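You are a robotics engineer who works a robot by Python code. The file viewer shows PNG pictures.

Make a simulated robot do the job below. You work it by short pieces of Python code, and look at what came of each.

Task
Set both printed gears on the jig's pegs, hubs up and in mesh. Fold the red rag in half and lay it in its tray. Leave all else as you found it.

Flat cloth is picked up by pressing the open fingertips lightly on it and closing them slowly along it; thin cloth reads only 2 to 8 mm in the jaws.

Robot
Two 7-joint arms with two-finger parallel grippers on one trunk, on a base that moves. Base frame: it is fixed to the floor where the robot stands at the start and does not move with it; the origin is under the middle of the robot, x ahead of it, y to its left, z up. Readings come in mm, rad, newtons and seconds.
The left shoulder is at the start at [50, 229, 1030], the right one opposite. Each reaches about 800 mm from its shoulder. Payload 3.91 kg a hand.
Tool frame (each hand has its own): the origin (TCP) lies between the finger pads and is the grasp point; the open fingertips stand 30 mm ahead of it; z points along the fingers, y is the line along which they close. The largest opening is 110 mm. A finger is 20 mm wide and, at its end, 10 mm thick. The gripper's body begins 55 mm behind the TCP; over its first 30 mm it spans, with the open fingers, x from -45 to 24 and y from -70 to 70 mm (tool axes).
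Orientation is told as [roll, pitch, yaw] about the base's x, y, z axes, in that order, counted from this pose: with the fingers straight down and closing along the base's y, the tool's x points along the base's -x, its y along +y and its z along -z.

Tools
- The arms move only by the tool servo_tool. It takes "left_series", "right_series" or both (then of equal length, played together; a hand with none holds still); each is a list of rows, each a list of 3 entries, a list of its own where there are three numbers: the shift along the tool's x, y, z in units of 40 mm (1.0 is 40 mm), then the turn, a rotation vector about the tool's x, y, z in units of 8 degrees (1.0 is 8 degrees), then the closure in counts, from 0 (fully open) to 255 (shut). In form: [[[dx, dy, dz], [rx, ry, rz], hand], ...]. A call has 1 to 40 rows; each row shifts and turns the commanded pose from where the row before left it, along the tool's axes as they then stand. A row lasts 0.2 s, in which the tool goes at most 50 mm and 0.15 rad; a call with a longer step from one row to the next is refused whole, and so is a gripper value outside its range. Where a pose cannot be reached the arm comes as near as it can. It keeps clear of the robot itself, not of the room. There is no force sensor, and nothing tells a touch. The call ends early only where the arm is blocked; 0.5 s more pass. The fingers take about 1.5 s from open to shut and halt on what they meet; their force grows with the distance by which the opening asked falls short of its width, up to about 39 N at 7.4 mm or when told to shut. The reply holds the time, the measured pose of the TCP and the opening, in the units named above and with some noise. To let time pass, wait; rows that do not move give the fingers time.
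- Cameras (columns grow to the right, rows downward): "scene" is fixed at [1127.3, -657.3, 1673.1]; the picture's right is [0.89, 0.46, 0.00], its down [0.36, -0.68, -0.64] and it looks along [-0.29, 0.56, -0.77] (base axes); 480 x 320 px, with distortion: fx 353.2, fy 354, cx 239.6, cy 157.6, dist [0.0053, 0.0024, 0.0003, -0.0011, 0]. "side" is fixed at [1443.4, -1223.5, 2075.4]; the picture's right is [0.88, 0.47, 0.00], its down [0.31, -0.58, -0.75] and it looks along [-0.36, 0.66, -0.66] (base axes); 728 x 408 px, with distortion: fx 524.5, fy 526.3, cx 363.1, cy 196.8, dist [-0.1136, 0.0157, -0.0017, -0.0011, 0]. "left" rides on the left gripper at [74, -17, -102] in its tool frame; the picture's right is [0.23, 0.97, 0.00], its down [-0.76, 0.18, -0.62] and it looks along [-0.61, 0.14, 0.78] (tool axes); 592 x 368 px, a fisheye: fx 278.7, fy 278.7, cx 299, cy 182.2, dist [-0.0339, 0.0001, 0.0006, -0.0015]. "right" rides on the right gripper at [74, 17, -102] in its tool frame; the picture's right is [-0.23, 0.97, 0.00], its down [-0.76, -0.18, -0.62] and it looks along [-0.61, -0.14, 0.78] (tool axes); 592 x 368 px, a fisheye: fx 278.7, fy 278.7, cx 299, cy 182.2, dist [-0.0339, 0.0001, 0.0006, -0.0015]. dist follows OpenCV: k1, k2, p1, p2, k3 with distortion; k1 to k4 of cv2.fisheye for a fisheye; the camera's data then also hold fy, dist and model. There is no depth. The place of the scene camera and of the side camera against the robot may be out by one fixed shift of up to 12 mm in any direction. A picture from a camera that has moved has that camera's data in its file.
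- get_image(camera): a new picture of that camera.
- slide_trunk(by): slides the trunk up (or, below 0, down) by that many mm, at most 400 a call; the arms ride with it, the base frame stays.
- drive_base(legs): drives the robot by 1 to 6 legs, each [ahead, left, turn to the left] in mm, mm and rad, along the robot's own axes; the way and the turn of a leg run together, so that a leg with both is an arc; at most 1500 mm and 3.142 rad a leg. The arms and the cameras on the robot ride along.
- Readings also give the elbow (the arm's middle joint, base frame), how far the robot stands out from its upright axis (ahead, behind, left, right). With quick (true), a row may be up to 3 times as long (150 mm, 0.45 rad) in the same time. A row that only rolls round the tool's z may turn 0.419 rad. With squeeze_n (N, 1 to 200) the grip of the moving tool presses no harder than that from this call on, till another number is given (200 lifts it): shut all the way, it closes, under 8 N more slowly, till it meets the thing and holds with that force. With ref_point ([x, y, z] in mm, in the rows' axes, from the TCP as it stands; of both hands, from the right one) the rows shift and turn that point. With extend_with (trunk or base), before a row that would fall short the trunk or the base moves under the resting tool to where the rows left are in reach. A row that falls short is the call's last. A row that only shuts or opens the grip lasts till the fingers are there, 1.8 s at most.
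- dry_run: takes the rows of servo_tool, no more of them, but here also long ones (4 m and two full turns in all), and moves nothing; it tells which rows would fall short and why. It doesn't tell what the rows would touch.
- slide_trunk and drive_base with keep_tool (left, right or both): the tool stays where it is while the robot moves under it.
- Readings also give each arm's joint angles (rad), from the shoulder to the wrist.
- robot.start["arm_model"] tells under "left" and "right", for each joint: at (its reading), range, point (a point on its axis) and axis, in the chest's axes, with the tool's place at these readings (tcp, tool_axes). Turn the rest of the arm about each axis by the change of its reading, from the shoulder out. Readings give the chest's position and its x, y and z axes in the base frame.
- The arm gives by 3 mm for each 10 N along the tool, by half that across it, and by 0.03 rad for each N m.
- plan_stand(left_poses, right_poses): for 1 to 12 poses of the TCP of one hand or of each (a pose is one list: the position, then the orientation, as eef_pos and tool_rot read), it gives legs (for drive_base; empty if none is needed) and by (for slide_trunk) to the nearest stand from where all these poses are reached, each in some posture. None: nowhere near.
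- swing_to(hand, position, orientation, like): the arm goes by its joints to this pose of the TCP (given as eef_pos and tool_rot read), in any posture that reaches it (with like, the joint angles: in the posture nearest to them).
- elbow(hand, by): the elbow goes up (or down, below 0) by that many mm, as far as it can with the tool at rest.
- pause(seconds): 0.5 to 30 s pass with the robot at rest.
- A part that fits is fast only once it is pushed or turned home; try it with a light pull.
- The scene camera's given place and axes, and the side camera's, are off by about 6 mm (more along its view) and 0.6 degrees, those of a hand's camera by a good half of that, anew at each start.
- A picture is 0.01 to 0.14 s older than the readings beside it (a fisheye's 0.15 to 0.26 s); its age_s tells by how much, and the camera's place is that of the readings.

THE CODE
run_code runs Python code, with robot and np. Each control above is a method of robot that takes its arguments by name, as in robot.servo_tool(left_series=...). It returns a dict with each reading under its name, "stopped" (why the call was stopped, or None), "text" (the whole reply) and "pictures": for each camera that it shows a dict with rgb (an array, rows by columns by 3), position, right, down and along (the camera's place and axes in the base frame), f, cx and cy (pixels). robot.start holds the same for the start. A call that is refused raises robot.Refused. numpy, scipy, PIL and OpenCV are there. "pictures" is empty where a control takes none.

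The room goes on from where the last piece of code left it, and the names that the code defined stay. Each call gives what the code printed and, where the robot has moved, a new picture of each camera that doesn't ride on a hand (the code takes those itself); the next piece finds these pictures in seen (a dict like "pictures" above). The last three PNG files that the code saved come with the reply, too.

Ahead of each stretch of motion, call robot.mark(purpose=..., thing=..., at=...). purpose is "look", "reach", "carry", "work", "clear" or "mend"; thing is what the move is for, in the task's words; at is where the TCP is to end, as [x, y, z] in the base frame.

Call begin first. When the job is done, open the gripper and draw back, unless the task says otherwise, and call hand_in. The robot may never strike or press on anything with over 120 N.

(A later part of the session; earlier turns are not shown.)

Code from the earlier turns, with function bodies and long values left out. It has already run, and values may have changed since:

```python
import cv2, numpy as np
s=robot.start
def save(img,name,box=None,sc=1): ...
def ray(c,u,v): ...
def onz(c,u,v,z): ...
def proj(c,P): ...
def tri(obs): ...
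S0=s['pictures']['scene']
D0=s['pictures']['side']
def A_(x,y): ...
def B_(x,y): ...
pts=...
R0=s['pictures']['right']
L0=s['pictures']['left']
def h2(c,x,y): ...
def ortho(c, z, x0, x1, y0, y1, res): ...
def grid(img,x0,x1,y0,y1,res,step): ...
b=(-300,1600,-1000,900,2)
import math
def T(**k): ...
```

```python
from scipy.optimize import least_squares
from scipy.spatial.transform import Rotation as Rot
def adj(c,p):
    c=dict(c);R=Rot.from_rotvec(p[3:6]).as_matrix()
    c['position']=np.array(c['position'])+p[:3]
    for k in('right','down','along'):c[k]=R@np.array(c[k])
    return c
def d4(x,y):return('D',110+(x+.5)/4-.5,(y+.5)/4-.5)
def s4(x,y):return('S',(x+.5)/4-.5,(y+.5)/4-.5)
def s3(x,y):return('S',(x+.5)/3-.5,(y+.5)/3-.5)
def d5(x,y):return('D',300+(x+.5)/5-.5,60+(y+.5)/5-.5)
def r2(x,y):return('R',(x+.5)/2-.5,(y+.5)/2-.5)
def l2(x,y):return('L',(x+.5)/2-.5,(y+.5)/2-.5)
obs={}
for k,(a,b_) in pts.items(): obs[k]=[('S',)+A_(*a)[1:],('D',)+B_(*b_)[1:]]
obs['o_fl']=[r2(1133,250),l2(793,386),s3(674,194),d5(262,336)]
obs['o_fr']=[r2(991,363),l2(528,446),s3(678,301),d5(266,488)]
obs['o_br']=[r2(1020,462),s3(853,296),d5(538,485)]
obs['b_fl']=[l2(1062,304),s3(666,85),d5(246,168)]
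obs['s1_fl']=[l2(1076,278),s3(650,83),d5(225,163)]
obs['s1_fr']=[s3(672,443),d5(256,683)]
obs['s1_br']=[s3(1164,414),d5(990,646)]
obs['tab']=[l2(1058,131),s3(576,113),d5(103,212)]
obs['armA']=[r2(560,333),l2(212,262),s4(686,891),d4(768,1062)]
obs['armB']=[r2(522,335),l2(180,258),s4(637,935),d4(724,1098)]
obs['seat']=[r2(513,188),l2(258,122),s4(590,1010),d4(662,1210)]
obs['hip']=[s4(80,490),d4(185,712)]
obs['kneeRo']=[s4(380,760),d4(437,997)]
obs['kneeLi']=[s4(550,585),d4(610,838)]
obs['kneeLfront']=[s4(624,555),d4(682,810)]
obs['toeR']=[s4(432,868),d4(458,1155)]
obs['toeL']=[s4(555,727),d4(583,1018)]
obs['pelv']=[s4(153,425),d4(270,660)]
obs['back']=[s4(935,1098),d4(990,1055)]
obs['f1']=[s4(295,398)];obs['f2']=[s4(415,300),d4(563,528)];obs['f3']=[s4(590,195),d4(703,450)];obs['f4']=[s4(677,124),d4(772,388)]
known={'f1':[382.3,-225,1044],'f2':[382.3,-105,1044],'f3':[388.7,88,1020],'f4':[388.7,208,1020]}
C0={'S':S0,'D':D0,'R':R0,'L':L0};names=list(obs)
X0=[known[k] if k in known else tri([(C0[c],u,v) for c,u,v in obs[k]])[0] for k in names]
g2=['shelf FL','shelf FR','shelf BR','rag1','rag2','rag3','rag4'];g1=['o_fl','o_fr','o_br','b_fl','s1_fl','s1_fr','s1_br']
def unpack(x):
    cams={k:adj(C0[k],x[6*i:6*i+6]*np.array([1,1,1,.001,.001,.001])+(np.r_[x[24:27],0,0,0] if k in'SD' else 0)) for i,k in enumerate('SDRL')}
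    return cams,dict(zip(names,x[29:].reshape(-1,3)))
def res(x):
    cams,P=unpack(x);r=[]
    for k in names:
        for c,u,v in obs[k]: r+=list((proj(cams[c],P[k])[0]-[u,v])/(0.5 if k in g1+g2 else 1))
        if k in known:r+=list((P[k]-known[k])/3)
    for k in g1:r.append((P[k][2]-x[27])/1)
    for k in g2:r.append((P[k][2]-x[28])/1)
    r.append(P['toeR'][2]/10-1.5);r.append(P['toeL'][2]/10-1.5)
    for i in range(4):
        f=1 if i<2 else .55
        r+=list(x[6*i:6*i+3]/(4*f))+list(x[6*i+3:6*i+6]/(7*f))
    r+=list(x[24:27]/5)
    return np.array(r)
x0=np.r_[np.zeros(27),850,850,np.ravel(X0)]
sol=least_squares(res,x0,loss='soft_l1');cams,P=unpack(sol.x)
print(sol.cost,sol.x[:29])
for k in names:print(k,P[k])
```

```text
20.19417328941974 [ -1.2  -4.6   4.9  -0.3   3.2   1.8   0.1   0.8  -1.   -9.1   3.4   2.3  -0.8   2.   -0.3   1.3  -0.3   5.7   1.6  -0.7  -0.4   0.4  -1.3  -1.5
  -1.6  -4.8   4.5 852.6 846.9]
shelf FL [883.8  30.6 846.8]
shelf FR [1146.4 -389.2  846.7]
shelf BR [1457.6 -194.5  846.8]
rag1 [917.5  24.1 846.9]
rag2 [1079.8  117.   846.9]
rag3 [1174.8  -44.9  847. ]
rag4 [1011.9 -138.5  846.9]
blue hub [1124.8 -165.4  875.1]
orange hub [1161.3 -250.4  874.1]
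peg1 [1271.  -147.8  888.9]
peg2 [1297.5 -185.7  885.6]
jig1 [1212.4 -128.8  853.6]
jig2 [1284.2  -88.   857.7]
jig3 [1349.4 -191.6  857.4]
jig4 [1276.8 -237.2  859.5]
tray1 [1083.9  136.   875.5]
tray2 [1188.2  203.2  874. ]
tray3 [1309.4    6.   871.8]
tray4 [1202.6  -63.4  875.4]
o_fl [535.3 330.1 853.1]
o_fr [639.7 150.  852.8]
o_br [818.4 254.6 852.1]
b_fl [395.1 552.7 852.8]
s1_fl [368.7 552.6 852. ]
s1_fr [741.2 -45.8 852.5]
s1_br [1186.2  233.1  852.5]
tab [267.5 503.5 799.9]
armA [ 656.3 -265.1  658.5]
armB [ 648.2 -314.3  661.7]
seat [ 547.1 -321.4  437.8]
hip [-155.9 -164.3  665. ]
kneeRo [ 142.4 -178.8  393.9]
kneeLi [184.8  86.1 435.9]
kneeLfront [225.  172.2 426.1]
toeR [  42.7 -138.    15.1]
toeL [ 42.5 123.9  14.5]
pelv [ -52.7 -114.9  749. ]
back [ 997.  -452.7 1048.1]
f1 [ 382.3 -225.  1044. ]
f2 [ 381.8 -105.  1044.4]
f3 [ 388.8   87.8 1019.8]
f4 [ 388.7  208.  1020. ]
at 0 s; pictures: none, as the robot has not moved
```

```python
AM=s['arm_model']
def fk(h,q):
    m=AM[h];R=np.eye(3);p=np.zeros(3);js=[]
    for i in range(7):
        a=np.array(m['axis'][i]);a=a/np.linalg.norm(a);o=np.array(m['point'][i])
        js.append(R@o+p)
        Ri=Rot.from_rotvec(a*(q[i]-m['at'][i])).as_matrix()
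        p=p+R@(o-Ri@o);R=R@Ri
    return R@np.array(m['tcp'])+p,R@np.array(m['tool_axes']).T,js
RD=np.diag([-1.,1,-1])
def rpy2R(r): return Rot.from_euler('xyz',r).as_matrix()@RD
def R2rpy(R): return Rot.from_matrix(R@RD).as_euler('xyz')
def ik(h,p,R,q0):
    lo,hi=np.array(AM[h]['range']).T
    q0=np.clip(q0,lo+1e-3,hi-1e-3)
    def f(q):
        a,b,_=fk(h,q);return np.r_[a-p,200*Rot.from_matrix(b@R.T).as_rotvec(),0.5*(q-q0)]
    r=least_squares(f,q0,bounds=(lo,hi));return r.x,np.linalg.norm(r.fun[:6])
TH=math.radians(32);N=np.array([math.cos(TH),math.sin(TH),0]);TT=np.array([-math.sin(TH),math.cos(TH),0]);Z=np.array([0,0,1.])
RW=np.stack([N,TT,Z],1)   # wall frame -> base
def W(n,t,z): return RW@np.array([n,t,z],float)
def w(p): return RW.T@np.array(p,float)
def Rz(d): return Rot.from_euler('z',d,degrees=True).as_matrix()
def Ry(d): return Rot.from_euler('y',d,degrees=True).as_matrix()
def Rx(d): return Rot.from_euler('x',d,degrees=True).as_matrix()
for k in P: print(k,w(P[k]))
def test(O,h,seq):
    q=np.array(AM[h]['at'])
    for p,R in seq:
        q,e=ik(h,np.array(p)-O,R,q);js=fk(h,q)[2]
        print(h,p,'err %.1f'%e,np.round(q,2).tolist(),'elbow',js[3]+O,'d %.0f'%np.linalg.norm(js[5]-js[1]))
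O=np.array([540,-320,1030+130.])
test(O,'right',[((852,-828,1000),RD),((852,-828,885),RD),((1000,-799,950),RD),((1000,-845,890),RD),((866,-736,885),RD),((881,-635,940),Rz(45)@RD),((881,-635,877),Rz(90)@RD),((1075,-645,950),Ry(-45)@Rz(90)@RD),((1005,-645,880),Ry(-45)@Rz(90)@RD)])
test(O,'left',[((881,-400,1000),Rz(-45)@RD),((881,-495,877),Rz(-90)@RD),((1075,-505,950),Ry(-45)@Rz(-90)@RD),((1005,-505,880),Ry(-45)@Rz(-90)@RD)])
```

```text
shelf FL [ 765.7 -442.4  846.8]
shelf FR [ 766.  -937.5  846.7]
shelf BR [1133.1 -937.3  846.8]
rag1 [ 790.9 -465.8  846.9]
rag2 [ 977.8 -473.   846.9]
rag3 [ 972.5 -660.6  847. ]
rag4 [ 784.8 -653.7  846.9]
blue hub [ 866.2 -736.4  875.1]
orange hub [ 852.1 -827.7  874.1]
peg1 [ 999.6 -798.9  888.9]
peg2 [1001.9 -845.   885.6]
jig1 [ 959.9 -751.7  853.6]
jig2 [1042.4 -755.2  857.7]
jig3 [1042.8 -877.5  857.4]
jig4 [ 957.1 -877.7  859.5]
tray1 [ 991.3 -459.1  875.5]
tray2 [1115.3 -457.4  874. ]
tray3 [1113.6 -688.8  871.8]
tray4 [ 986.3 -691.   875.4]
o_fl [628.9  -3.7 853.1]
o_fr [ 622.  -211.8  852.8]
o_br [ 829.  -217.8  852.1]
b_fl [627.9 259.4 852.8]
s1_fl [605.5 273.3 852. ]
s1_fr [ 604.3 -431.6  852.5]
s1_br [1129.5 -430.9  852.5]
tab [493.6 285.2 799.9]
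armA [ 416.1 -572.6  658.5]
armB [ 383.2 -610.   661.7]
seat [ 293.7 -562.5  437.8]
hip [-219.3  -56.7  665. ]
kneeRo [  26.  -227.1  393.9]
kneeLi [202.3 -24.9 435.9]
kneeLfront [282.1  26.8 426.1]
toeR [ -37.  -139.7   15.1]
toeL [101.7  82.5  14.5]
pelv [-105.6  -69.5  749. ]
back [ 605.6 -912.3 1048.1]
f1 [ 205.  -393.4 1044. ]
f2 [ 268.1 -291.4 1044.4]
f3 [ 376.2 -131.6 1019.8]
f4 [ 439.9  -29.6 1020. ]
right (852, -828, 1000) err 0.0 [1.7, 1.75, -1.58, 1.91, -1.55, 1.69, -2.98] elbow [ 554.8 -857.6 1155.3] d 384
right (852, -828, 885) err 0.0 [1.54, 1.72, -1.82, 1.88, -1.65, 1.3, -2.97] elbow [ 564.  -858.5 1155.9] d 392
right (1000, -799, 950) err 0.0 [1.65, 1.26, -1.73, 1.46, -1.54, 1.48, -2.94] elbow [ 703.  -838.3 1165.4] d 481
right (1000, -845, 890) err 13.0 [1.52, 1.26, -1.77, 1.35, -1.57, 1.32, -3.0] elbow [ 703.3 -838.1 1150.7] d 501
right (866, -736, 885) err 0.0 [1.5, 1.59, -1.79, 2.08, -1.72, 1.31, -2.63] elbow [ 603.6 -859.3 1154.6] d 344
right (881, -635, 940) err 7.1 [2.27, 1.25, -2.47, 2.25, -1.57, 1.28, -3.0] elbow [ 683.5 -839.6 1217.8] d 300
right (881, -635, 877) err 79.5 [2.0, 0.94, -2.57, 2.36, -2.11, 1.12, -3.0] elbow [ 770.6 -793.4 1224.4] d 269
right (1075, -645, 950) err 20.5 [2.1, 1.0, -2.57, 1.99, -2.65, 0.69, -3.0] elbow [ 750.7 -804.1 1234.7] d 365
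right (1005, -645, 880) err 2.6 [1.94, 1.17, -2.57, 2.13, -2.86, 0.75, -3.0] elbow [ 718.3 -830.1 1192. ] d 331
left (881, -400, 1000) err 0.0 [1.57, 0.03, -1.48, 1.73, 1.59, -1.66, 0.92] elbow [ 900.5 -101.2 1163. ] d 425
left (881, -495, 877) err 0.0 [1.4, -0.28, -1.71, 1.32, 1.43, -1.44, 0.05] elbow [ 877.3 -197.1 1107.7] d 506
left (1075, -505, 950) err 0.0 [1.61, -0.38, -1.91, 1.05, 0.97, -1.24, 0.09] elbow [ 870.6 -224.1 1165.6] d 548
left (1005, -505, 880) err 0.0 [1.5, -0.4, -2.01, 1.23, 0.84, -1.32, 0.34] elbow [ 867.1 -228.8 1133.1] d 521
at 0 s; pictures: none, as the robot has not moved
```

```python
def test(Ob,th,zc,h,seq):
    q=np.array(AM[h]['at']);Rb=Rz(th);Oc=np.array([Ob[0],Ob[1],zc])
    for p,R in seq:
        q,e=ik(h,Rb.T@(W(*p)-Oc),Rb.T@RW@R,q);js=fk(h,q)[2]
        print(h,p,'err %.1f'%e,np.round(q,2).tolist(),'elbow',w(Rb@js[3]+Oc),'d %.0f'%np.linalg.norm(js[5]-js[1]))
Y=Rz(-90)@RD
for Ob,th,zc in (((630,0),20,1170),):
    test(Ob,th,zc,'right',[((852,-750,1050),Rz(-50)@RD),((852,-828,1000),Y),((852,-828,890),Y),((1000,-799,950),Y),((1000,-845,890),Y),((866,-736,885),Y),((881,-640,940),Y),((881,-640,877),Y),((1050,-650,950),Ry(-45)@Y),((1005,-650,880),Ry(-45)@Y)])
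    test(Ob,th,zc,'left',[((881,-400,1000),Rz(-45)@RD),((881,-485,877),Y),((1050,-495,950),Ry(-45)@Y),((1005,-495,880),Ry(-45)@Y)])
```

```text
right (852, -750, 1050) err 0.0 [1.69, 1.27, -1.48, 1.97, -1.46, 1.75, -1.77] elbow [ 584.  -874.7 1185.1] d 372
right (852, -828, 1000) err 0.0 [1.6, 1.36, -1.54, 1.8, -1.55, 1.63, -1.34] elbow [ 556.1 -878.2 1173.2] d 410
right (852, -828, 890) err 0.0 [1.41, 1.33, -1.66, 1.76, -1.66, 1.33, -1.33] elbow [ 564.5 -877.1 1152.9] d 419
right (1000, -799, 950) err 0.0 [1.53, 0.86, -1.61, 1.24, -1.57, 1.5, -1.4] elbow [ 701.8 -830.5 1160.8] d 519
right (1000, -845, 890) err 0.0 [1.42, 0.84, -1.62, 1.05, -1.58, 1.38, -1.57] elbow [ 705.3 -826.2 1136.3] d 548
right (866, -736, 885) err 0.0 [1.38, 1.19, -1.66, 1.92, -1.73, 1.35, -1.03] elbow [ 605.6 -869.7 1143.4] d 383
right (881, -640, 940) err 0.0 [1.49, 0.99, -1.6, 2.03, -1.66, 1.5, -0.73] elbow [ 666.7 -849.4 1153.6] d 355
right (881, -640, 877) err 0.0 [1.37, 0.96, -1.67, 1.98, -1.79, 1.37, -0.73] elbow [ 670.5 -845.2 1129.7] d 368
right (1050, -650, 950) err 0.0 [1.33, 0.91, -1.54, 1.85, -2.4, 0.93, -0.58] elbow [ 683.4 -837.1 1121.5] d 398
right (1005, -650, 880) err 0.0 [1.15, 0.97, -1.58, 1.94, -2.65, 0.87, -0.42] elbow [ 654.9 -844.3 1092.2] d 378
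left (881, -400, 1000) err 0.0 [1.53, 0.32, -1.46, 1.95, 1.57, -1.67, 1.05] elbow [ 941.  -107.  1159.3] d 376
left (881, -485, 877) err 0.0 [1.38, 0.04, -1.69, 1.6, 1.37, -1.45, 0.22] elbow [ 926.9 -190.7 1108. ] d 454
left (1050, -495, 950) err 0.0 [1.61, -0.02, -1.89, 1.48, 0.85, -1.43, 0.3] elbow [ 928.5 -208.7 1175.4] d 478
left (1005, -495, 880) err 0.0 [1.48, -0.07, -1.98, 1.51, 0.74, -1.46, 0.47] elbow [ 921.4 -224.2 1134.7] d 471
at 0 s; pictures: none, as the robot has not moved
```

```python
robot.mark(purpose='reach',thing='printed gears',at=[1045,-25,1254])
r=robot.slide_trunk(by=180);print(r['text'])
if not r['stopped']:
    r=robot.drive_base(legs=[[550,0,0],[80,-10,0.349]]);print(r['text'])
def shot(h):
    return robot.get_image(camera=h)['pictures'][h]
R1=shot('right');L1=shot('left')
save(R1['rgb'],'a.png',None,2);save(L1['rgb'],'b.png',None,2)
```

```text
clock: 2.8
left_eef_pos: [388.8, 148.2, 1228.8]
left_tool_rot: [-0.001, 0.001, 0.002]
left_width: 110.1
left_joint angles: [1.834, 0.651, -1.208, 1.822, 1.936, -2.009, 1.293]
left_elbow: [293.0, 402.6, 1283.9]
right_eef_pos: [383.1, -164.7, 1253.0]
right_tool_rot: [0.001, 0.0, -0.001]
right_width: 110.1
right_joint angles: [1.95, 0.698, -1.271, 1.799, -1.126, 2.011, -1.895]
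right_elbow: [283.9, -416.7, 1306.7]
trunk travel left (down, up): [-430.0, 73.0]
robot x, y, heading: [1.8, 2.2, -0.001]
stands out: [434.0, 295.0, 470.0, 481.0]
chest position: [0.6, 0.1, 1211.9]
chest axes: [[1.0, 0.0, -0.0001], [0.0, 1.0, 0.0], [0.0001, 0.0, 1.0]]
clock: 10.4
left_eef_pos: [892.2, 150.8, 1229.9]
left_tool_rot: [-0.001, 0.002, 0.004]
left_width: 110.1
left_joint angles: [1.836, 0.651, -1.208, 1.82, 1.937, -2.009, 1.293]
left_elbow: [798.2, 403.7, 1280.7]
right_eef_pos: [886.5, -164.1, 1254.6]
right_tool_rot: [-0.001, 0.002, 0.002]
right_width: 110.1
right_joint angles: [1.951, 0.698, -1.271, 1.798, -1.126, 2.011, -1.895]
right_elbow: [786.6, -414.2, 1307.3]
trunk travel left (down, up): [-431.0, 72.0]
robot x, y, heading: [505.1, 1.6, 0.002]
stands out: [434.0, 295.0, 470.0, 481.0]
chest position: [504.0, 0.9, 1210.8]
chest axes: [[1.0, 0.003, 0.0], [-0.003, 1.0, 0.0], [0.0, 0.0, 1.0]]
stopped in leg 1: the robot was blocked (the scanner: something stands in the base's way); the commanded pose is now the measured one
at 10 s; pictures: scene, side, a.png, b.png
```

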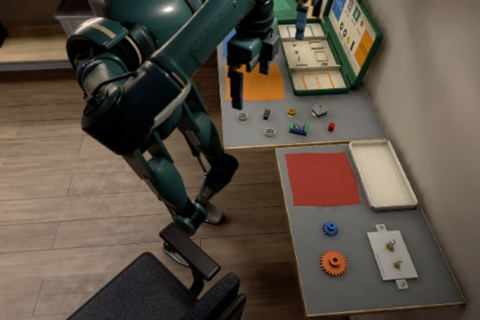

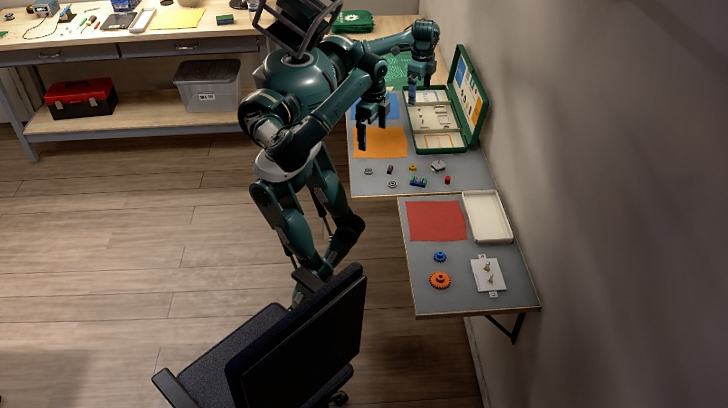

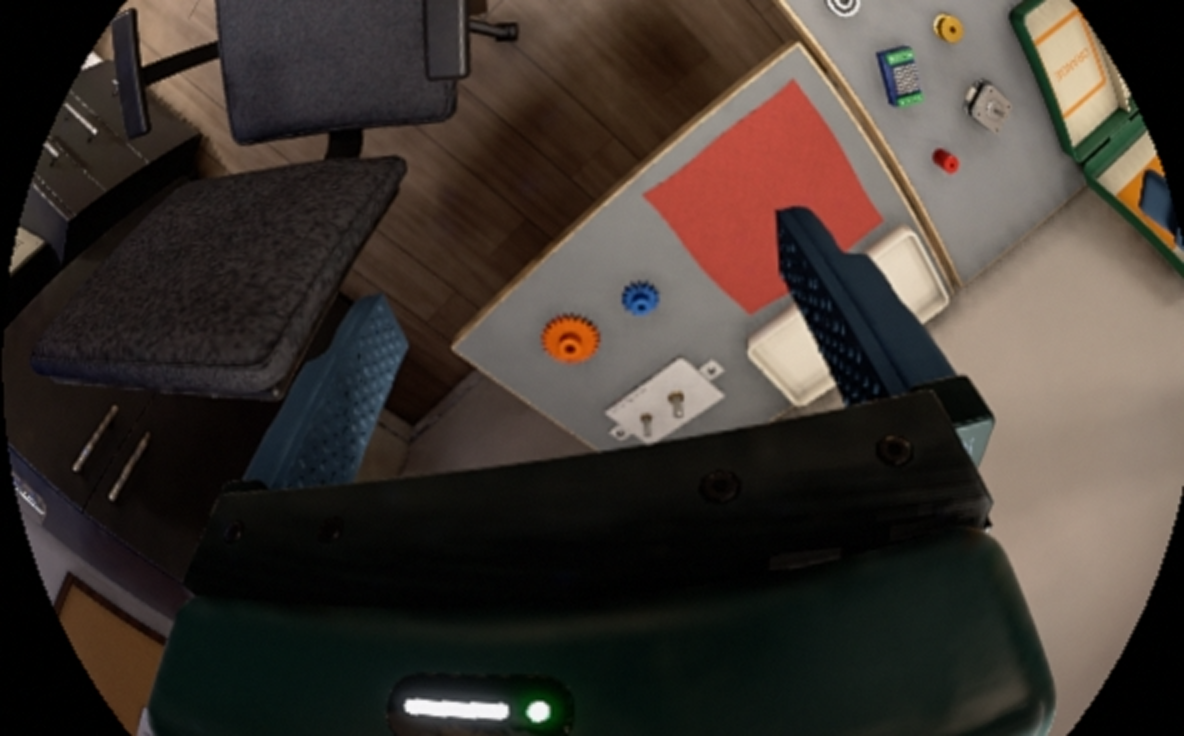

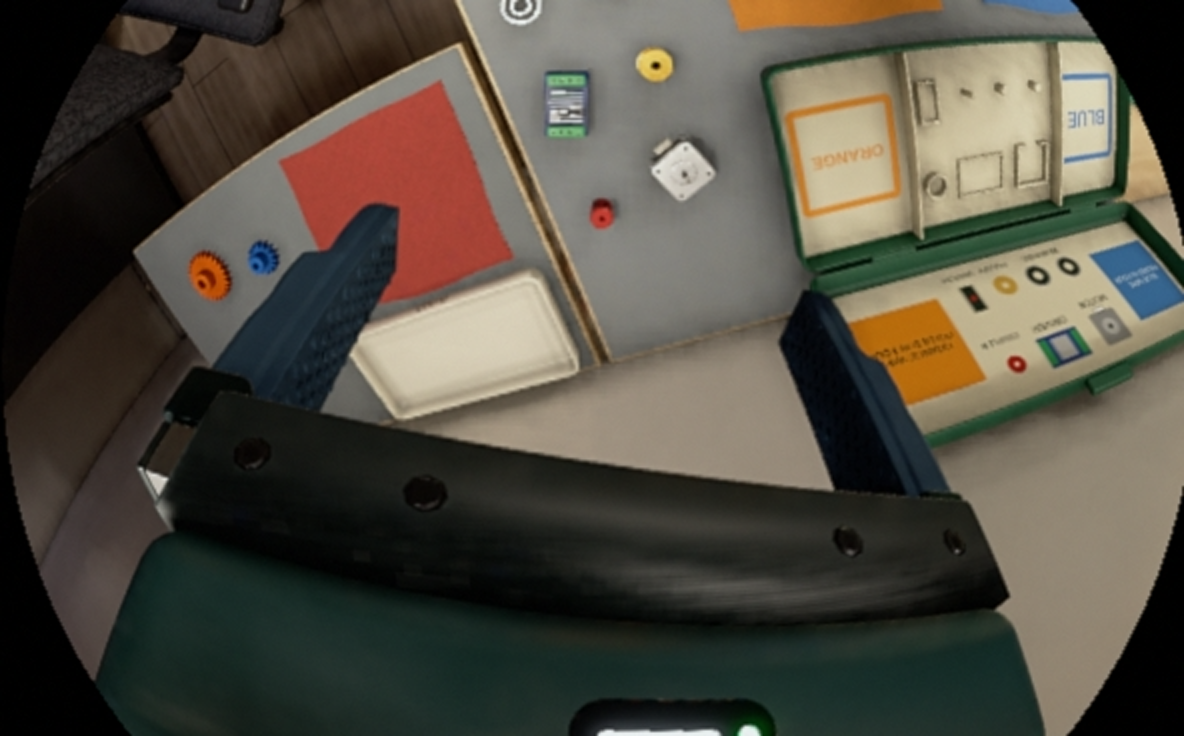

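```python
S1=seen['scene'];D1=seen['side']
def diff(a,b): 
    return np.clip(np.abs(cv2.GaussianBlur(a,(3,3),0).astype(int)-cv2.GaussianBlur(b,(3,3),0))*3,0,255).astype(np.uint8)
save(diff(S1['rgb'],S0['rgb']),'a.png',None,2)
save(D1['rgb'],'b.png',(200,60,460,380),4)
save(S1['rgb'],'c.png',(60,0,320,320),4)
def pose(n,t,z,R): return list(map(float,np.r_[W(n,t,z),R2rpy(RW@R)]))
T(right_poses=[pose(852,-828,890,Y),pose(866,-736,890,Y),pose(1000,-799,890,Y),pose(1000,-845,890,Y),pose(1000,-845,950,Y)])
T(right_poses=[pose(852,-828,890,Y),pose(866,-736,890,Y),pose(1000,-799,890,Y),pose(1000,-845,890,Y),pose(1000,-845,950,Y),pose(881,-640,877,Y)],left_poses=[pose(881,-485,877,Y),pose(1030,-495,950,Ry(-45)@Y)])
T(right_poses=[pose(881,-640,877,Y),pose(1030,-650,950,Ry(-45)@Y)],left_poses=[pose(881,-485,877,Y),pose(1030,-495,950,Ry(-45)@Y)])
```

```text
legs: None
by: None
legs: None
by: None
legs: []
by: -100.0
at 10 s; pictures: scene, side, a.png, b.png, c.png
```

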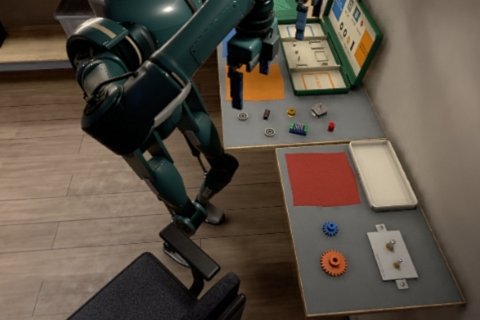

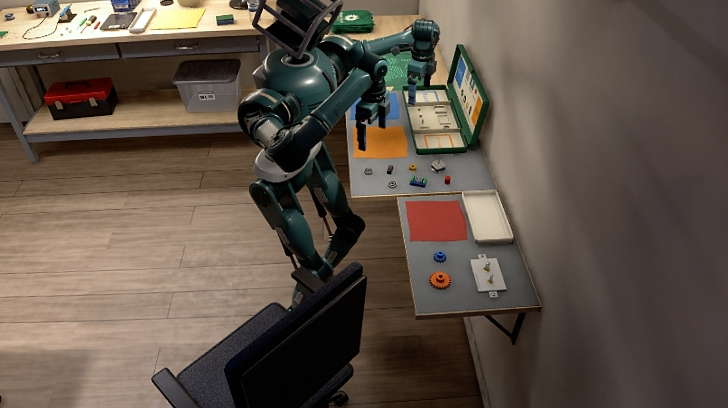

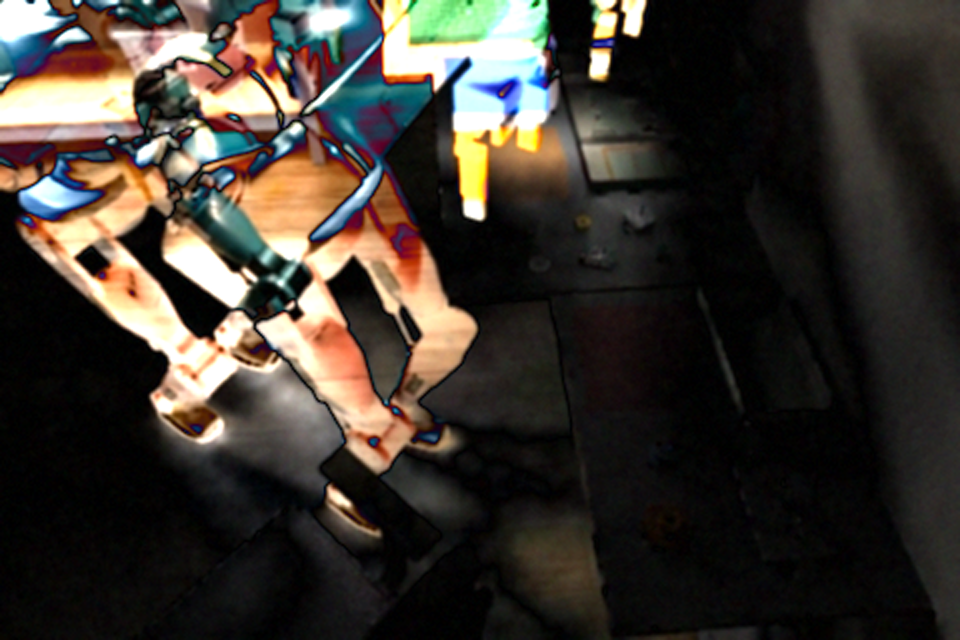

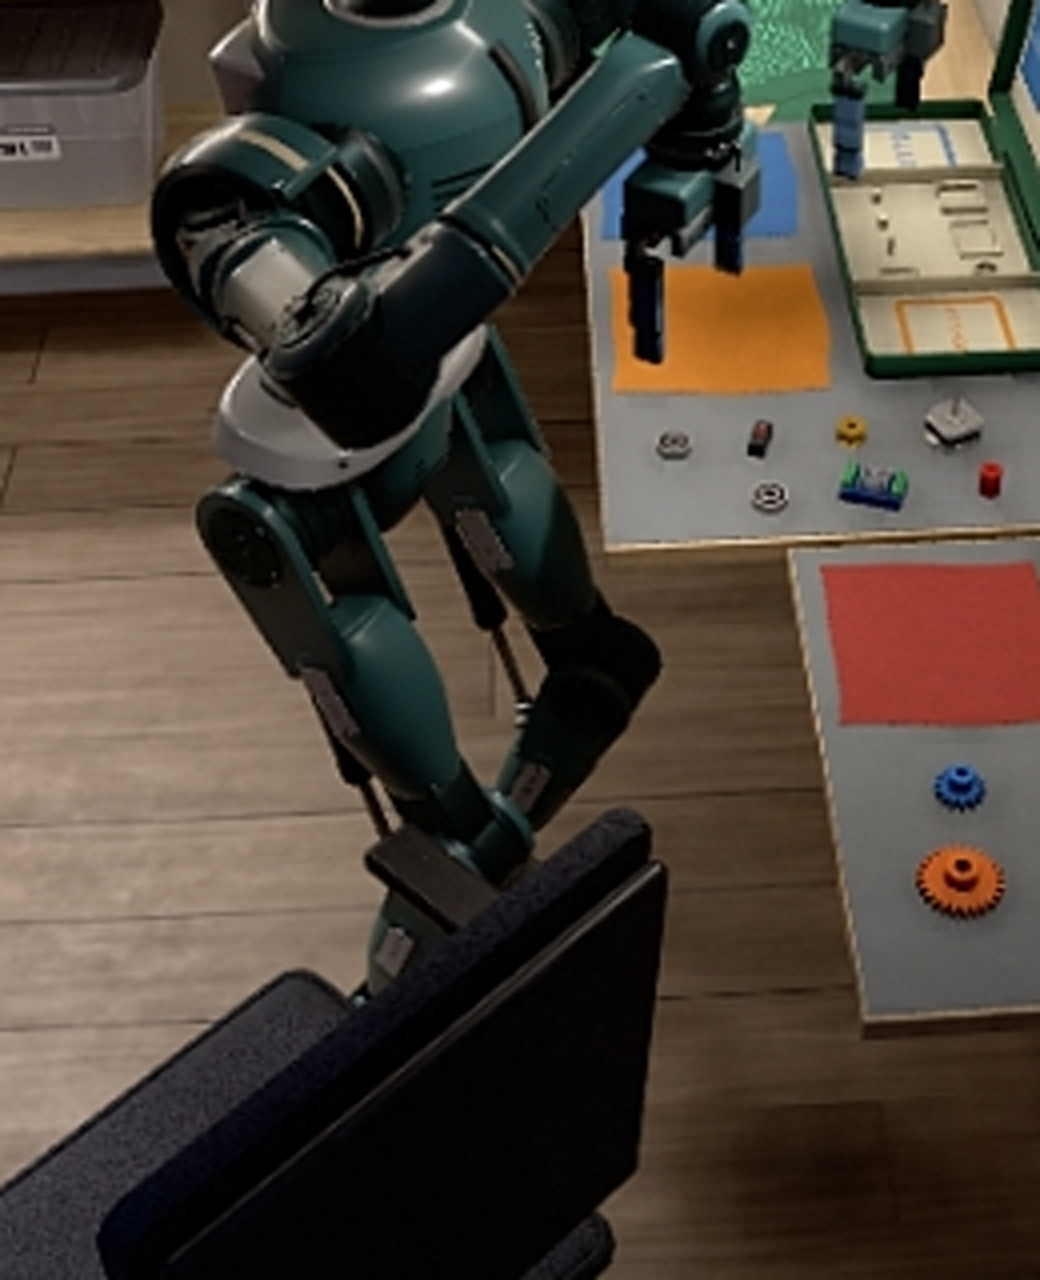

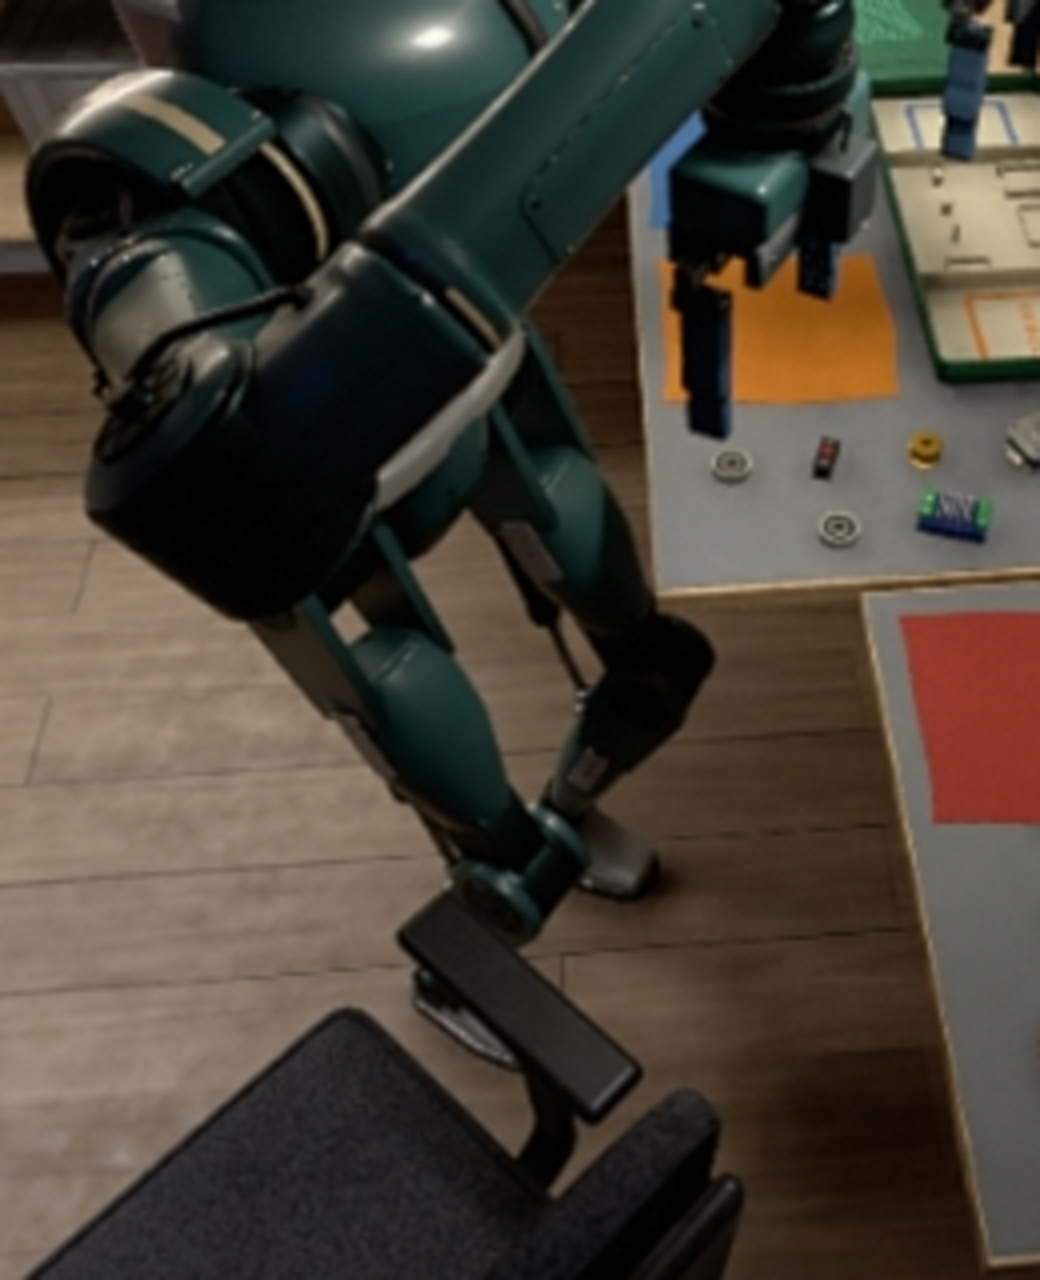

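```python
def PS(**k):
    try:
        r=robot.plan_stand(**k);return r.get('legs'),r.get('by')
    except Exception as e: return str(e)
for tilt in (0,10,20,30,40):
    Rr=Rz(-35)@Ry(-tilt)@RD
    print('tilt',tilt,PS(right_poses=[pose(1000,-799,890,Rr),pose(1000,-845,890,Rr),pose(1000,-845,940,Rr),pose(852,-828,890,Rr)]))
for t in (-800,-500,-200,100):
  for n in (950,1000,1050,1100,1150,1200,1250):
    print(t,n,PS(right_poses=[pose(n,t,900,Rz(-35)@RD)]))
```

```text
tilt 0 ([[825.0, -675.0, 0.0], [0.0, 0.0, 1.571]], -100.0)
tilt 10 (None, None)
tilt 20 ([[0.0, 75.0, 0.0], [0.0, 0.0, 0.524]], -100.0)
tilt 30 ([[0.0, 75.0, 0.0], [0.0, 0.0, 0.524]], -100.0)
tilt 40 ([[0.0, 75.0, 0.0], [0.0, 0.0, 0.524]], -100.0)
-800 950 ([[0.0, 75.0, 0.0], [0.0, 0.0, 0.524]], -100.0)
-800 1000 (None, None)
-800 1050 (None, None)
-800 1100 (None, None)
-800 1150 (None, None)
-800 1200 (None, None)
-800 1250 (None, None)
-500 950 ([[0.0, 75.0, 0.0], [0.0, 0.0, 0.524]], 0.0)
-500 1000 ([[0.0, 75.0, 0.0], [0.0, 0.0, 0.524]], -100.0)
-500 1050 ([[-75.0, 75.0, 0.0], [0.0, 0.0, 1.047]], -100.0)
-500 1100 ([[-75.0, 75.0, 0.0], [0.0, 0.0, 1.047]], -100.0)
-500 1150 (None, None)
-500 1200 (None, None)
-500 1250 (None, None)
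-200 950 ([[-75.0, 150.0, 0.0], [0.0, 0.0, 0.524]], -100.0)
-200 1000 ([[-75.0, 75.0, 0.0], [0.0, 0.0, 1.047]], 0.0)
-200 1050 ([[-75.0, 0.0, 0.0], [0.0, 0.0, 1.571]], 0.0)
-200 1100 ([[-150.0, 150.0, 0.0], [0.0, 0.0, 1.571]], -100.0)
-200 1150 ([[-150.0, 150.0, 0.0], [0.0, 0.0, 1.571]], -100.0)
-200 1200 (None, None)
-200 1250 (None, None)
100 950 ([[-150.0, 225.0, 0.0], [0.0, 0.0, 1.047]], 0.0)
100 1000 ([[-150.0, 150.0, 0.0], [0.0, 0.0, 1.571]], 0.0)
100 1050 ([[-225.0, 300.0, 0.0], [0.0, 0.0, 1.571]], 0.0)
100 1100 ([[-225.0, 300.0, 0.0], [0.0, 0.0, 1.571]], -100.0)
100 1150 ([[-225.0, 300.0, 0.0], [0.0, 0.0, 1.571]], -100.0)
100 1200 (None, None)
100 1250 (None, None)
at 10 s; pictures: scene, side
```

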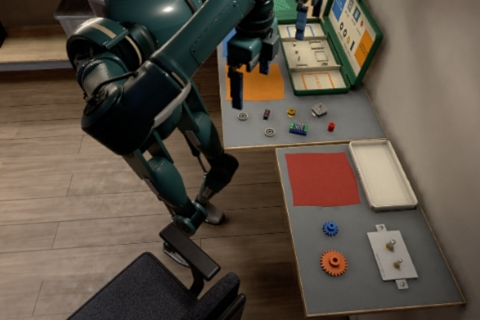

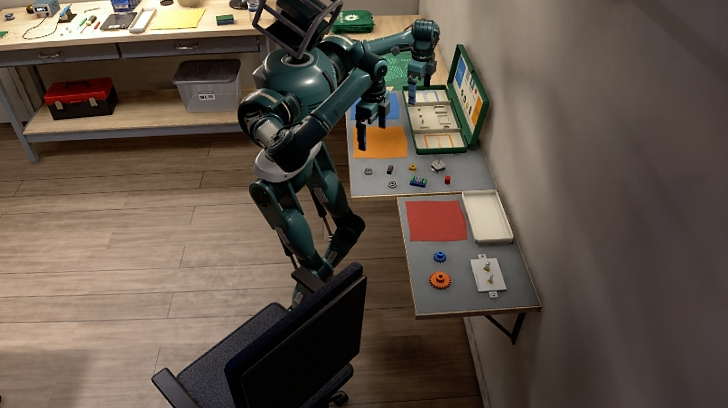

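```python
import time
t0=time.time();found={}
qs=[(900,-500),(920,-600),(900,-700),(850,-800),(880,-800),(900,-800),(800,-900),(850,-900),(700,-1000),(750,-1000),(600,-1100),(650,-1100),(900,-400),(850,-250),(1020,-450),(1030,-600),(980,-700)]
for n,t in qs:
    a=PS(right_poses=[pose(n,t,900,Rz(-35)@RD)]);print(n,t,a)
    if time.time()-t0>100:break
print(time.time()-t0)
```

```text
900 -500 ([[0.0, 75.0, 0.0], [0.0, 0.0, 0.524]], 0.0)
920 -600 ([[0.0, 75.0, 0.0], [0.0, 0.0, 0.524]], 0.0)
900 -700 ([[0.0, 75.0, 0.0], [0.0, 0.0, 0.524]], 0.0)
850 -800 ([[0.0, 75.0, 0.0], [0.0, 0.0, 0.524]], -100.0)
880 -800 ([[0.0, 75.0, 0.0], [0.0, 0.0, 0.524]], -100.0)
900 -800 ([[0.0, 75.0, 0.0], [0.0, 0.0, 0.524]], -100.0)
800 -900 ([[0.0, 75.0, 0.0], [0.0, 0.0, 0.524]], -100.0)
850 -900 ([[0.0, 75.0, 0.0], [0.0, 0.0, 0.524]], -100.0)
700 -1000 ([[825.0, -675.0, 0.0], [0.0, 0.0, -0.262]], 0.0)
750 -1000 ([[825.0, -675.0, 0.0], [0.0, 0.0, -0.262]], 0.0)
600 -1100 ([[825.0, -675.0, 0.0]], 0.0)
650 -1100 ([[825.0, -675.0, 0.0]], 0.0)
900 -400 ([[0.0, 75.0, 0.0], [0.0, 0.0, 0.524]], 0.0)
850 -250 ([[-75.0, 75.0, 0.0], [0.0, 0.0, 0.262]], -100.0)
1020 -450 ([[0.0, 75.0, 0.0], [0.0, 0.0, 0.524]], -100.0)
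1030 -600 ([[0.0, 75.0, 0.0], [0.0, 0.0, 0.524]], -100.0)
980 -700 ([[0.0, 75.0, 0.0], [0.0, 0.0, 0.524]], -100.0)
11.053411960601807
at 10 s; pictures: scene, side
```

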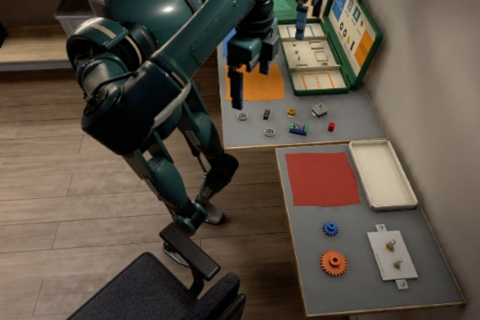

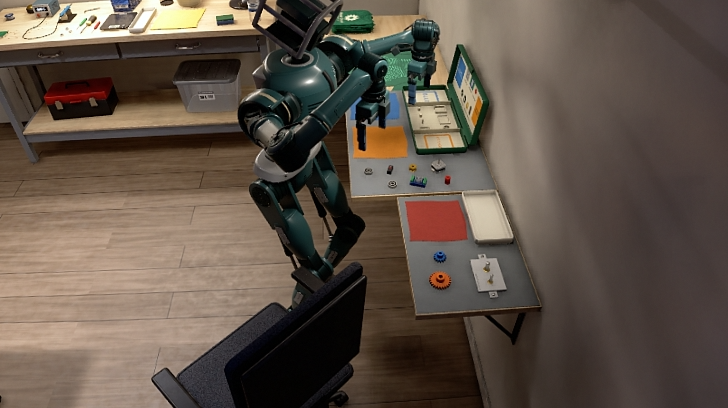

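```python
robot.mark(purpose='reach',thing='printed gears',at=[float(x) for x in W(887,-389,1254)])
r=robot.drive_base(legs=[[0,0,0.32],[60,13,0.34]]);print(r['text'])
R2=shot('right');L2=shot('left')
save(R2['rgb'],'a.png',None,2);save(L2['rgb'],'b.png',None,2)
print(w(np.r_[r['robot x, y, heading'][:2],0]))
```

```text
clock: 14.6
left_eef_pos: [770.7, 389.7, 1229.1]
left_tool_rot: [-0.002, 0.0, 0.643]
left_width: 110.1
left_joint angles: [1.836, 0.651, -1.208, 1.82, 1.937, -2.009, 1.293]
left_elbow: [542.9, 536.7, 1283.6]
right_eef_pos: [953.9, 134.8, 1254.2]
right_tool_rot: [-0.001, 0.001, 0.645]
right_width: 110.1
right_joint angles: [1.951, 0.698, -1.271, 1.798, -1.126, 2.011, -1.895]
right_elbow: [1022.3, -126.0, 1309.1]
trunk travel left (down, up): [-430.0, 73.0]
robot x, y, heading: [550.4, 37.4, 0.64]
stands out: [434.0, 295.0, 470.0, 481.0]
chest position: [548.6, 36.9, 1211.5]
chest axes: [[0.8003, 0.5996, -0.0002], [-0.5996, 0.8003, -0.0005], [-0.0001, 0.0005, 1.0]]
stopped in leg 2: the robot was blocked; the commanded pose is now the measured one
[ 486.6 -260.     0. ]
at 15 s; pictures: scene, side, a.png, b.png
```

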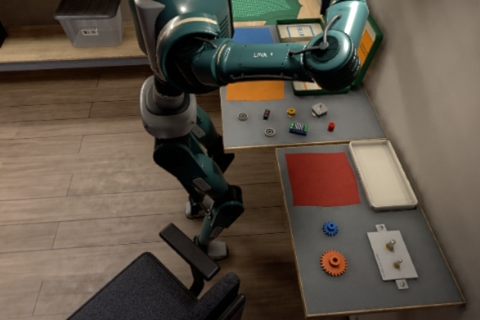

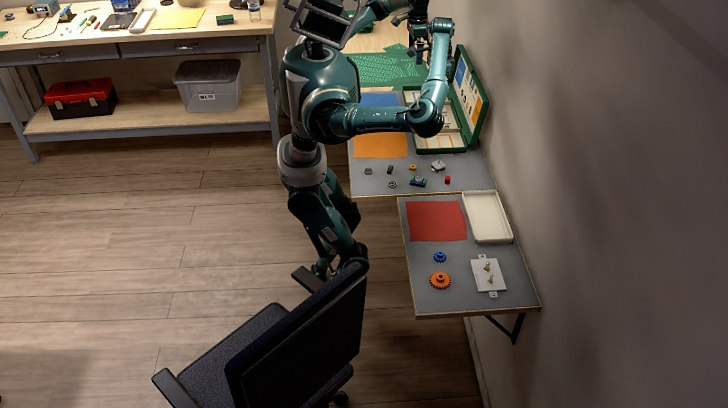

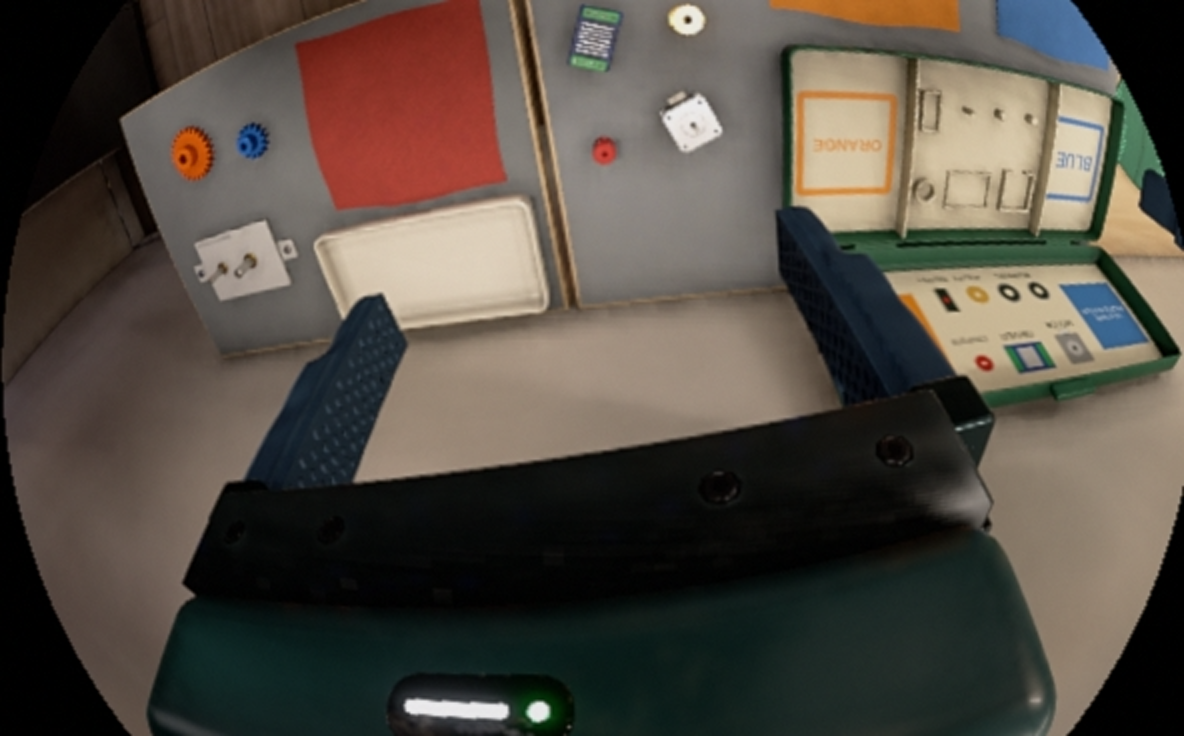

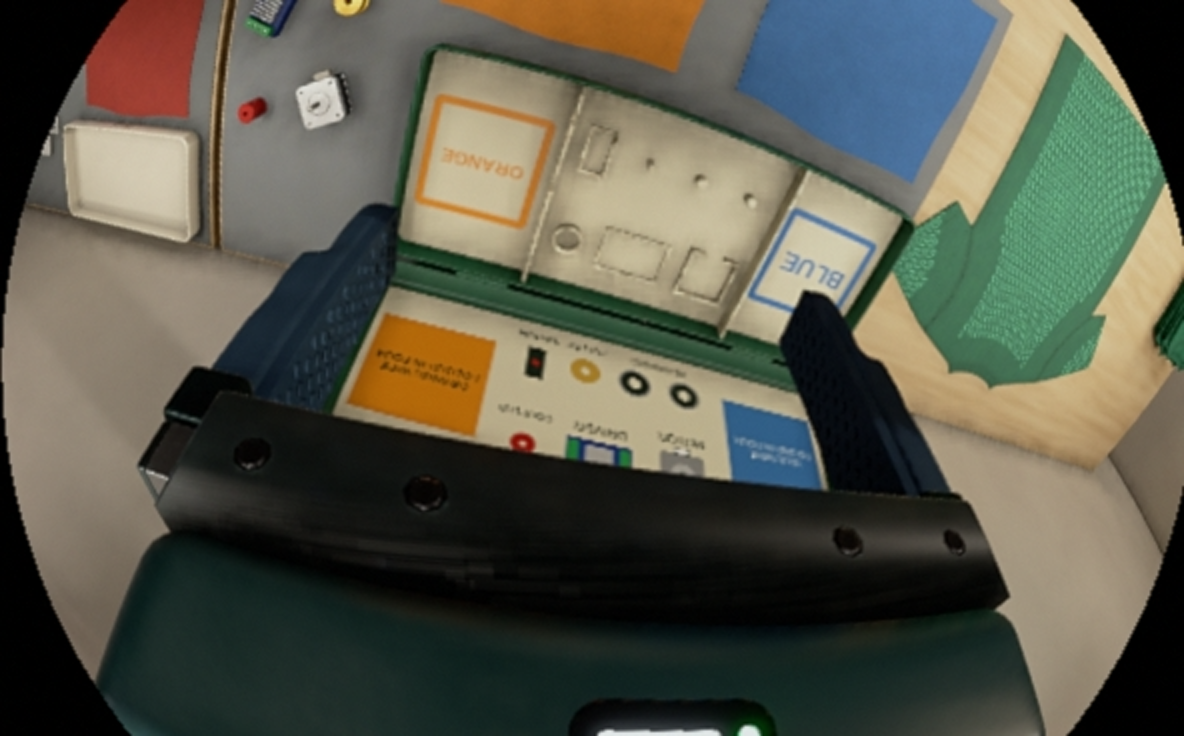

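```python
S2=seen['scene'];D2=seen['side']
save(diff(S2['rgb'],S0['rgb']),'a.png',None,2)
save(D2['rgb'],'b.png',(250,60,460,330),5)
save(S2['rgb'],'c.png',(110,30,310,300),5)
```

```text
at 15 s; pictures: a.png, b.png, c.png
```

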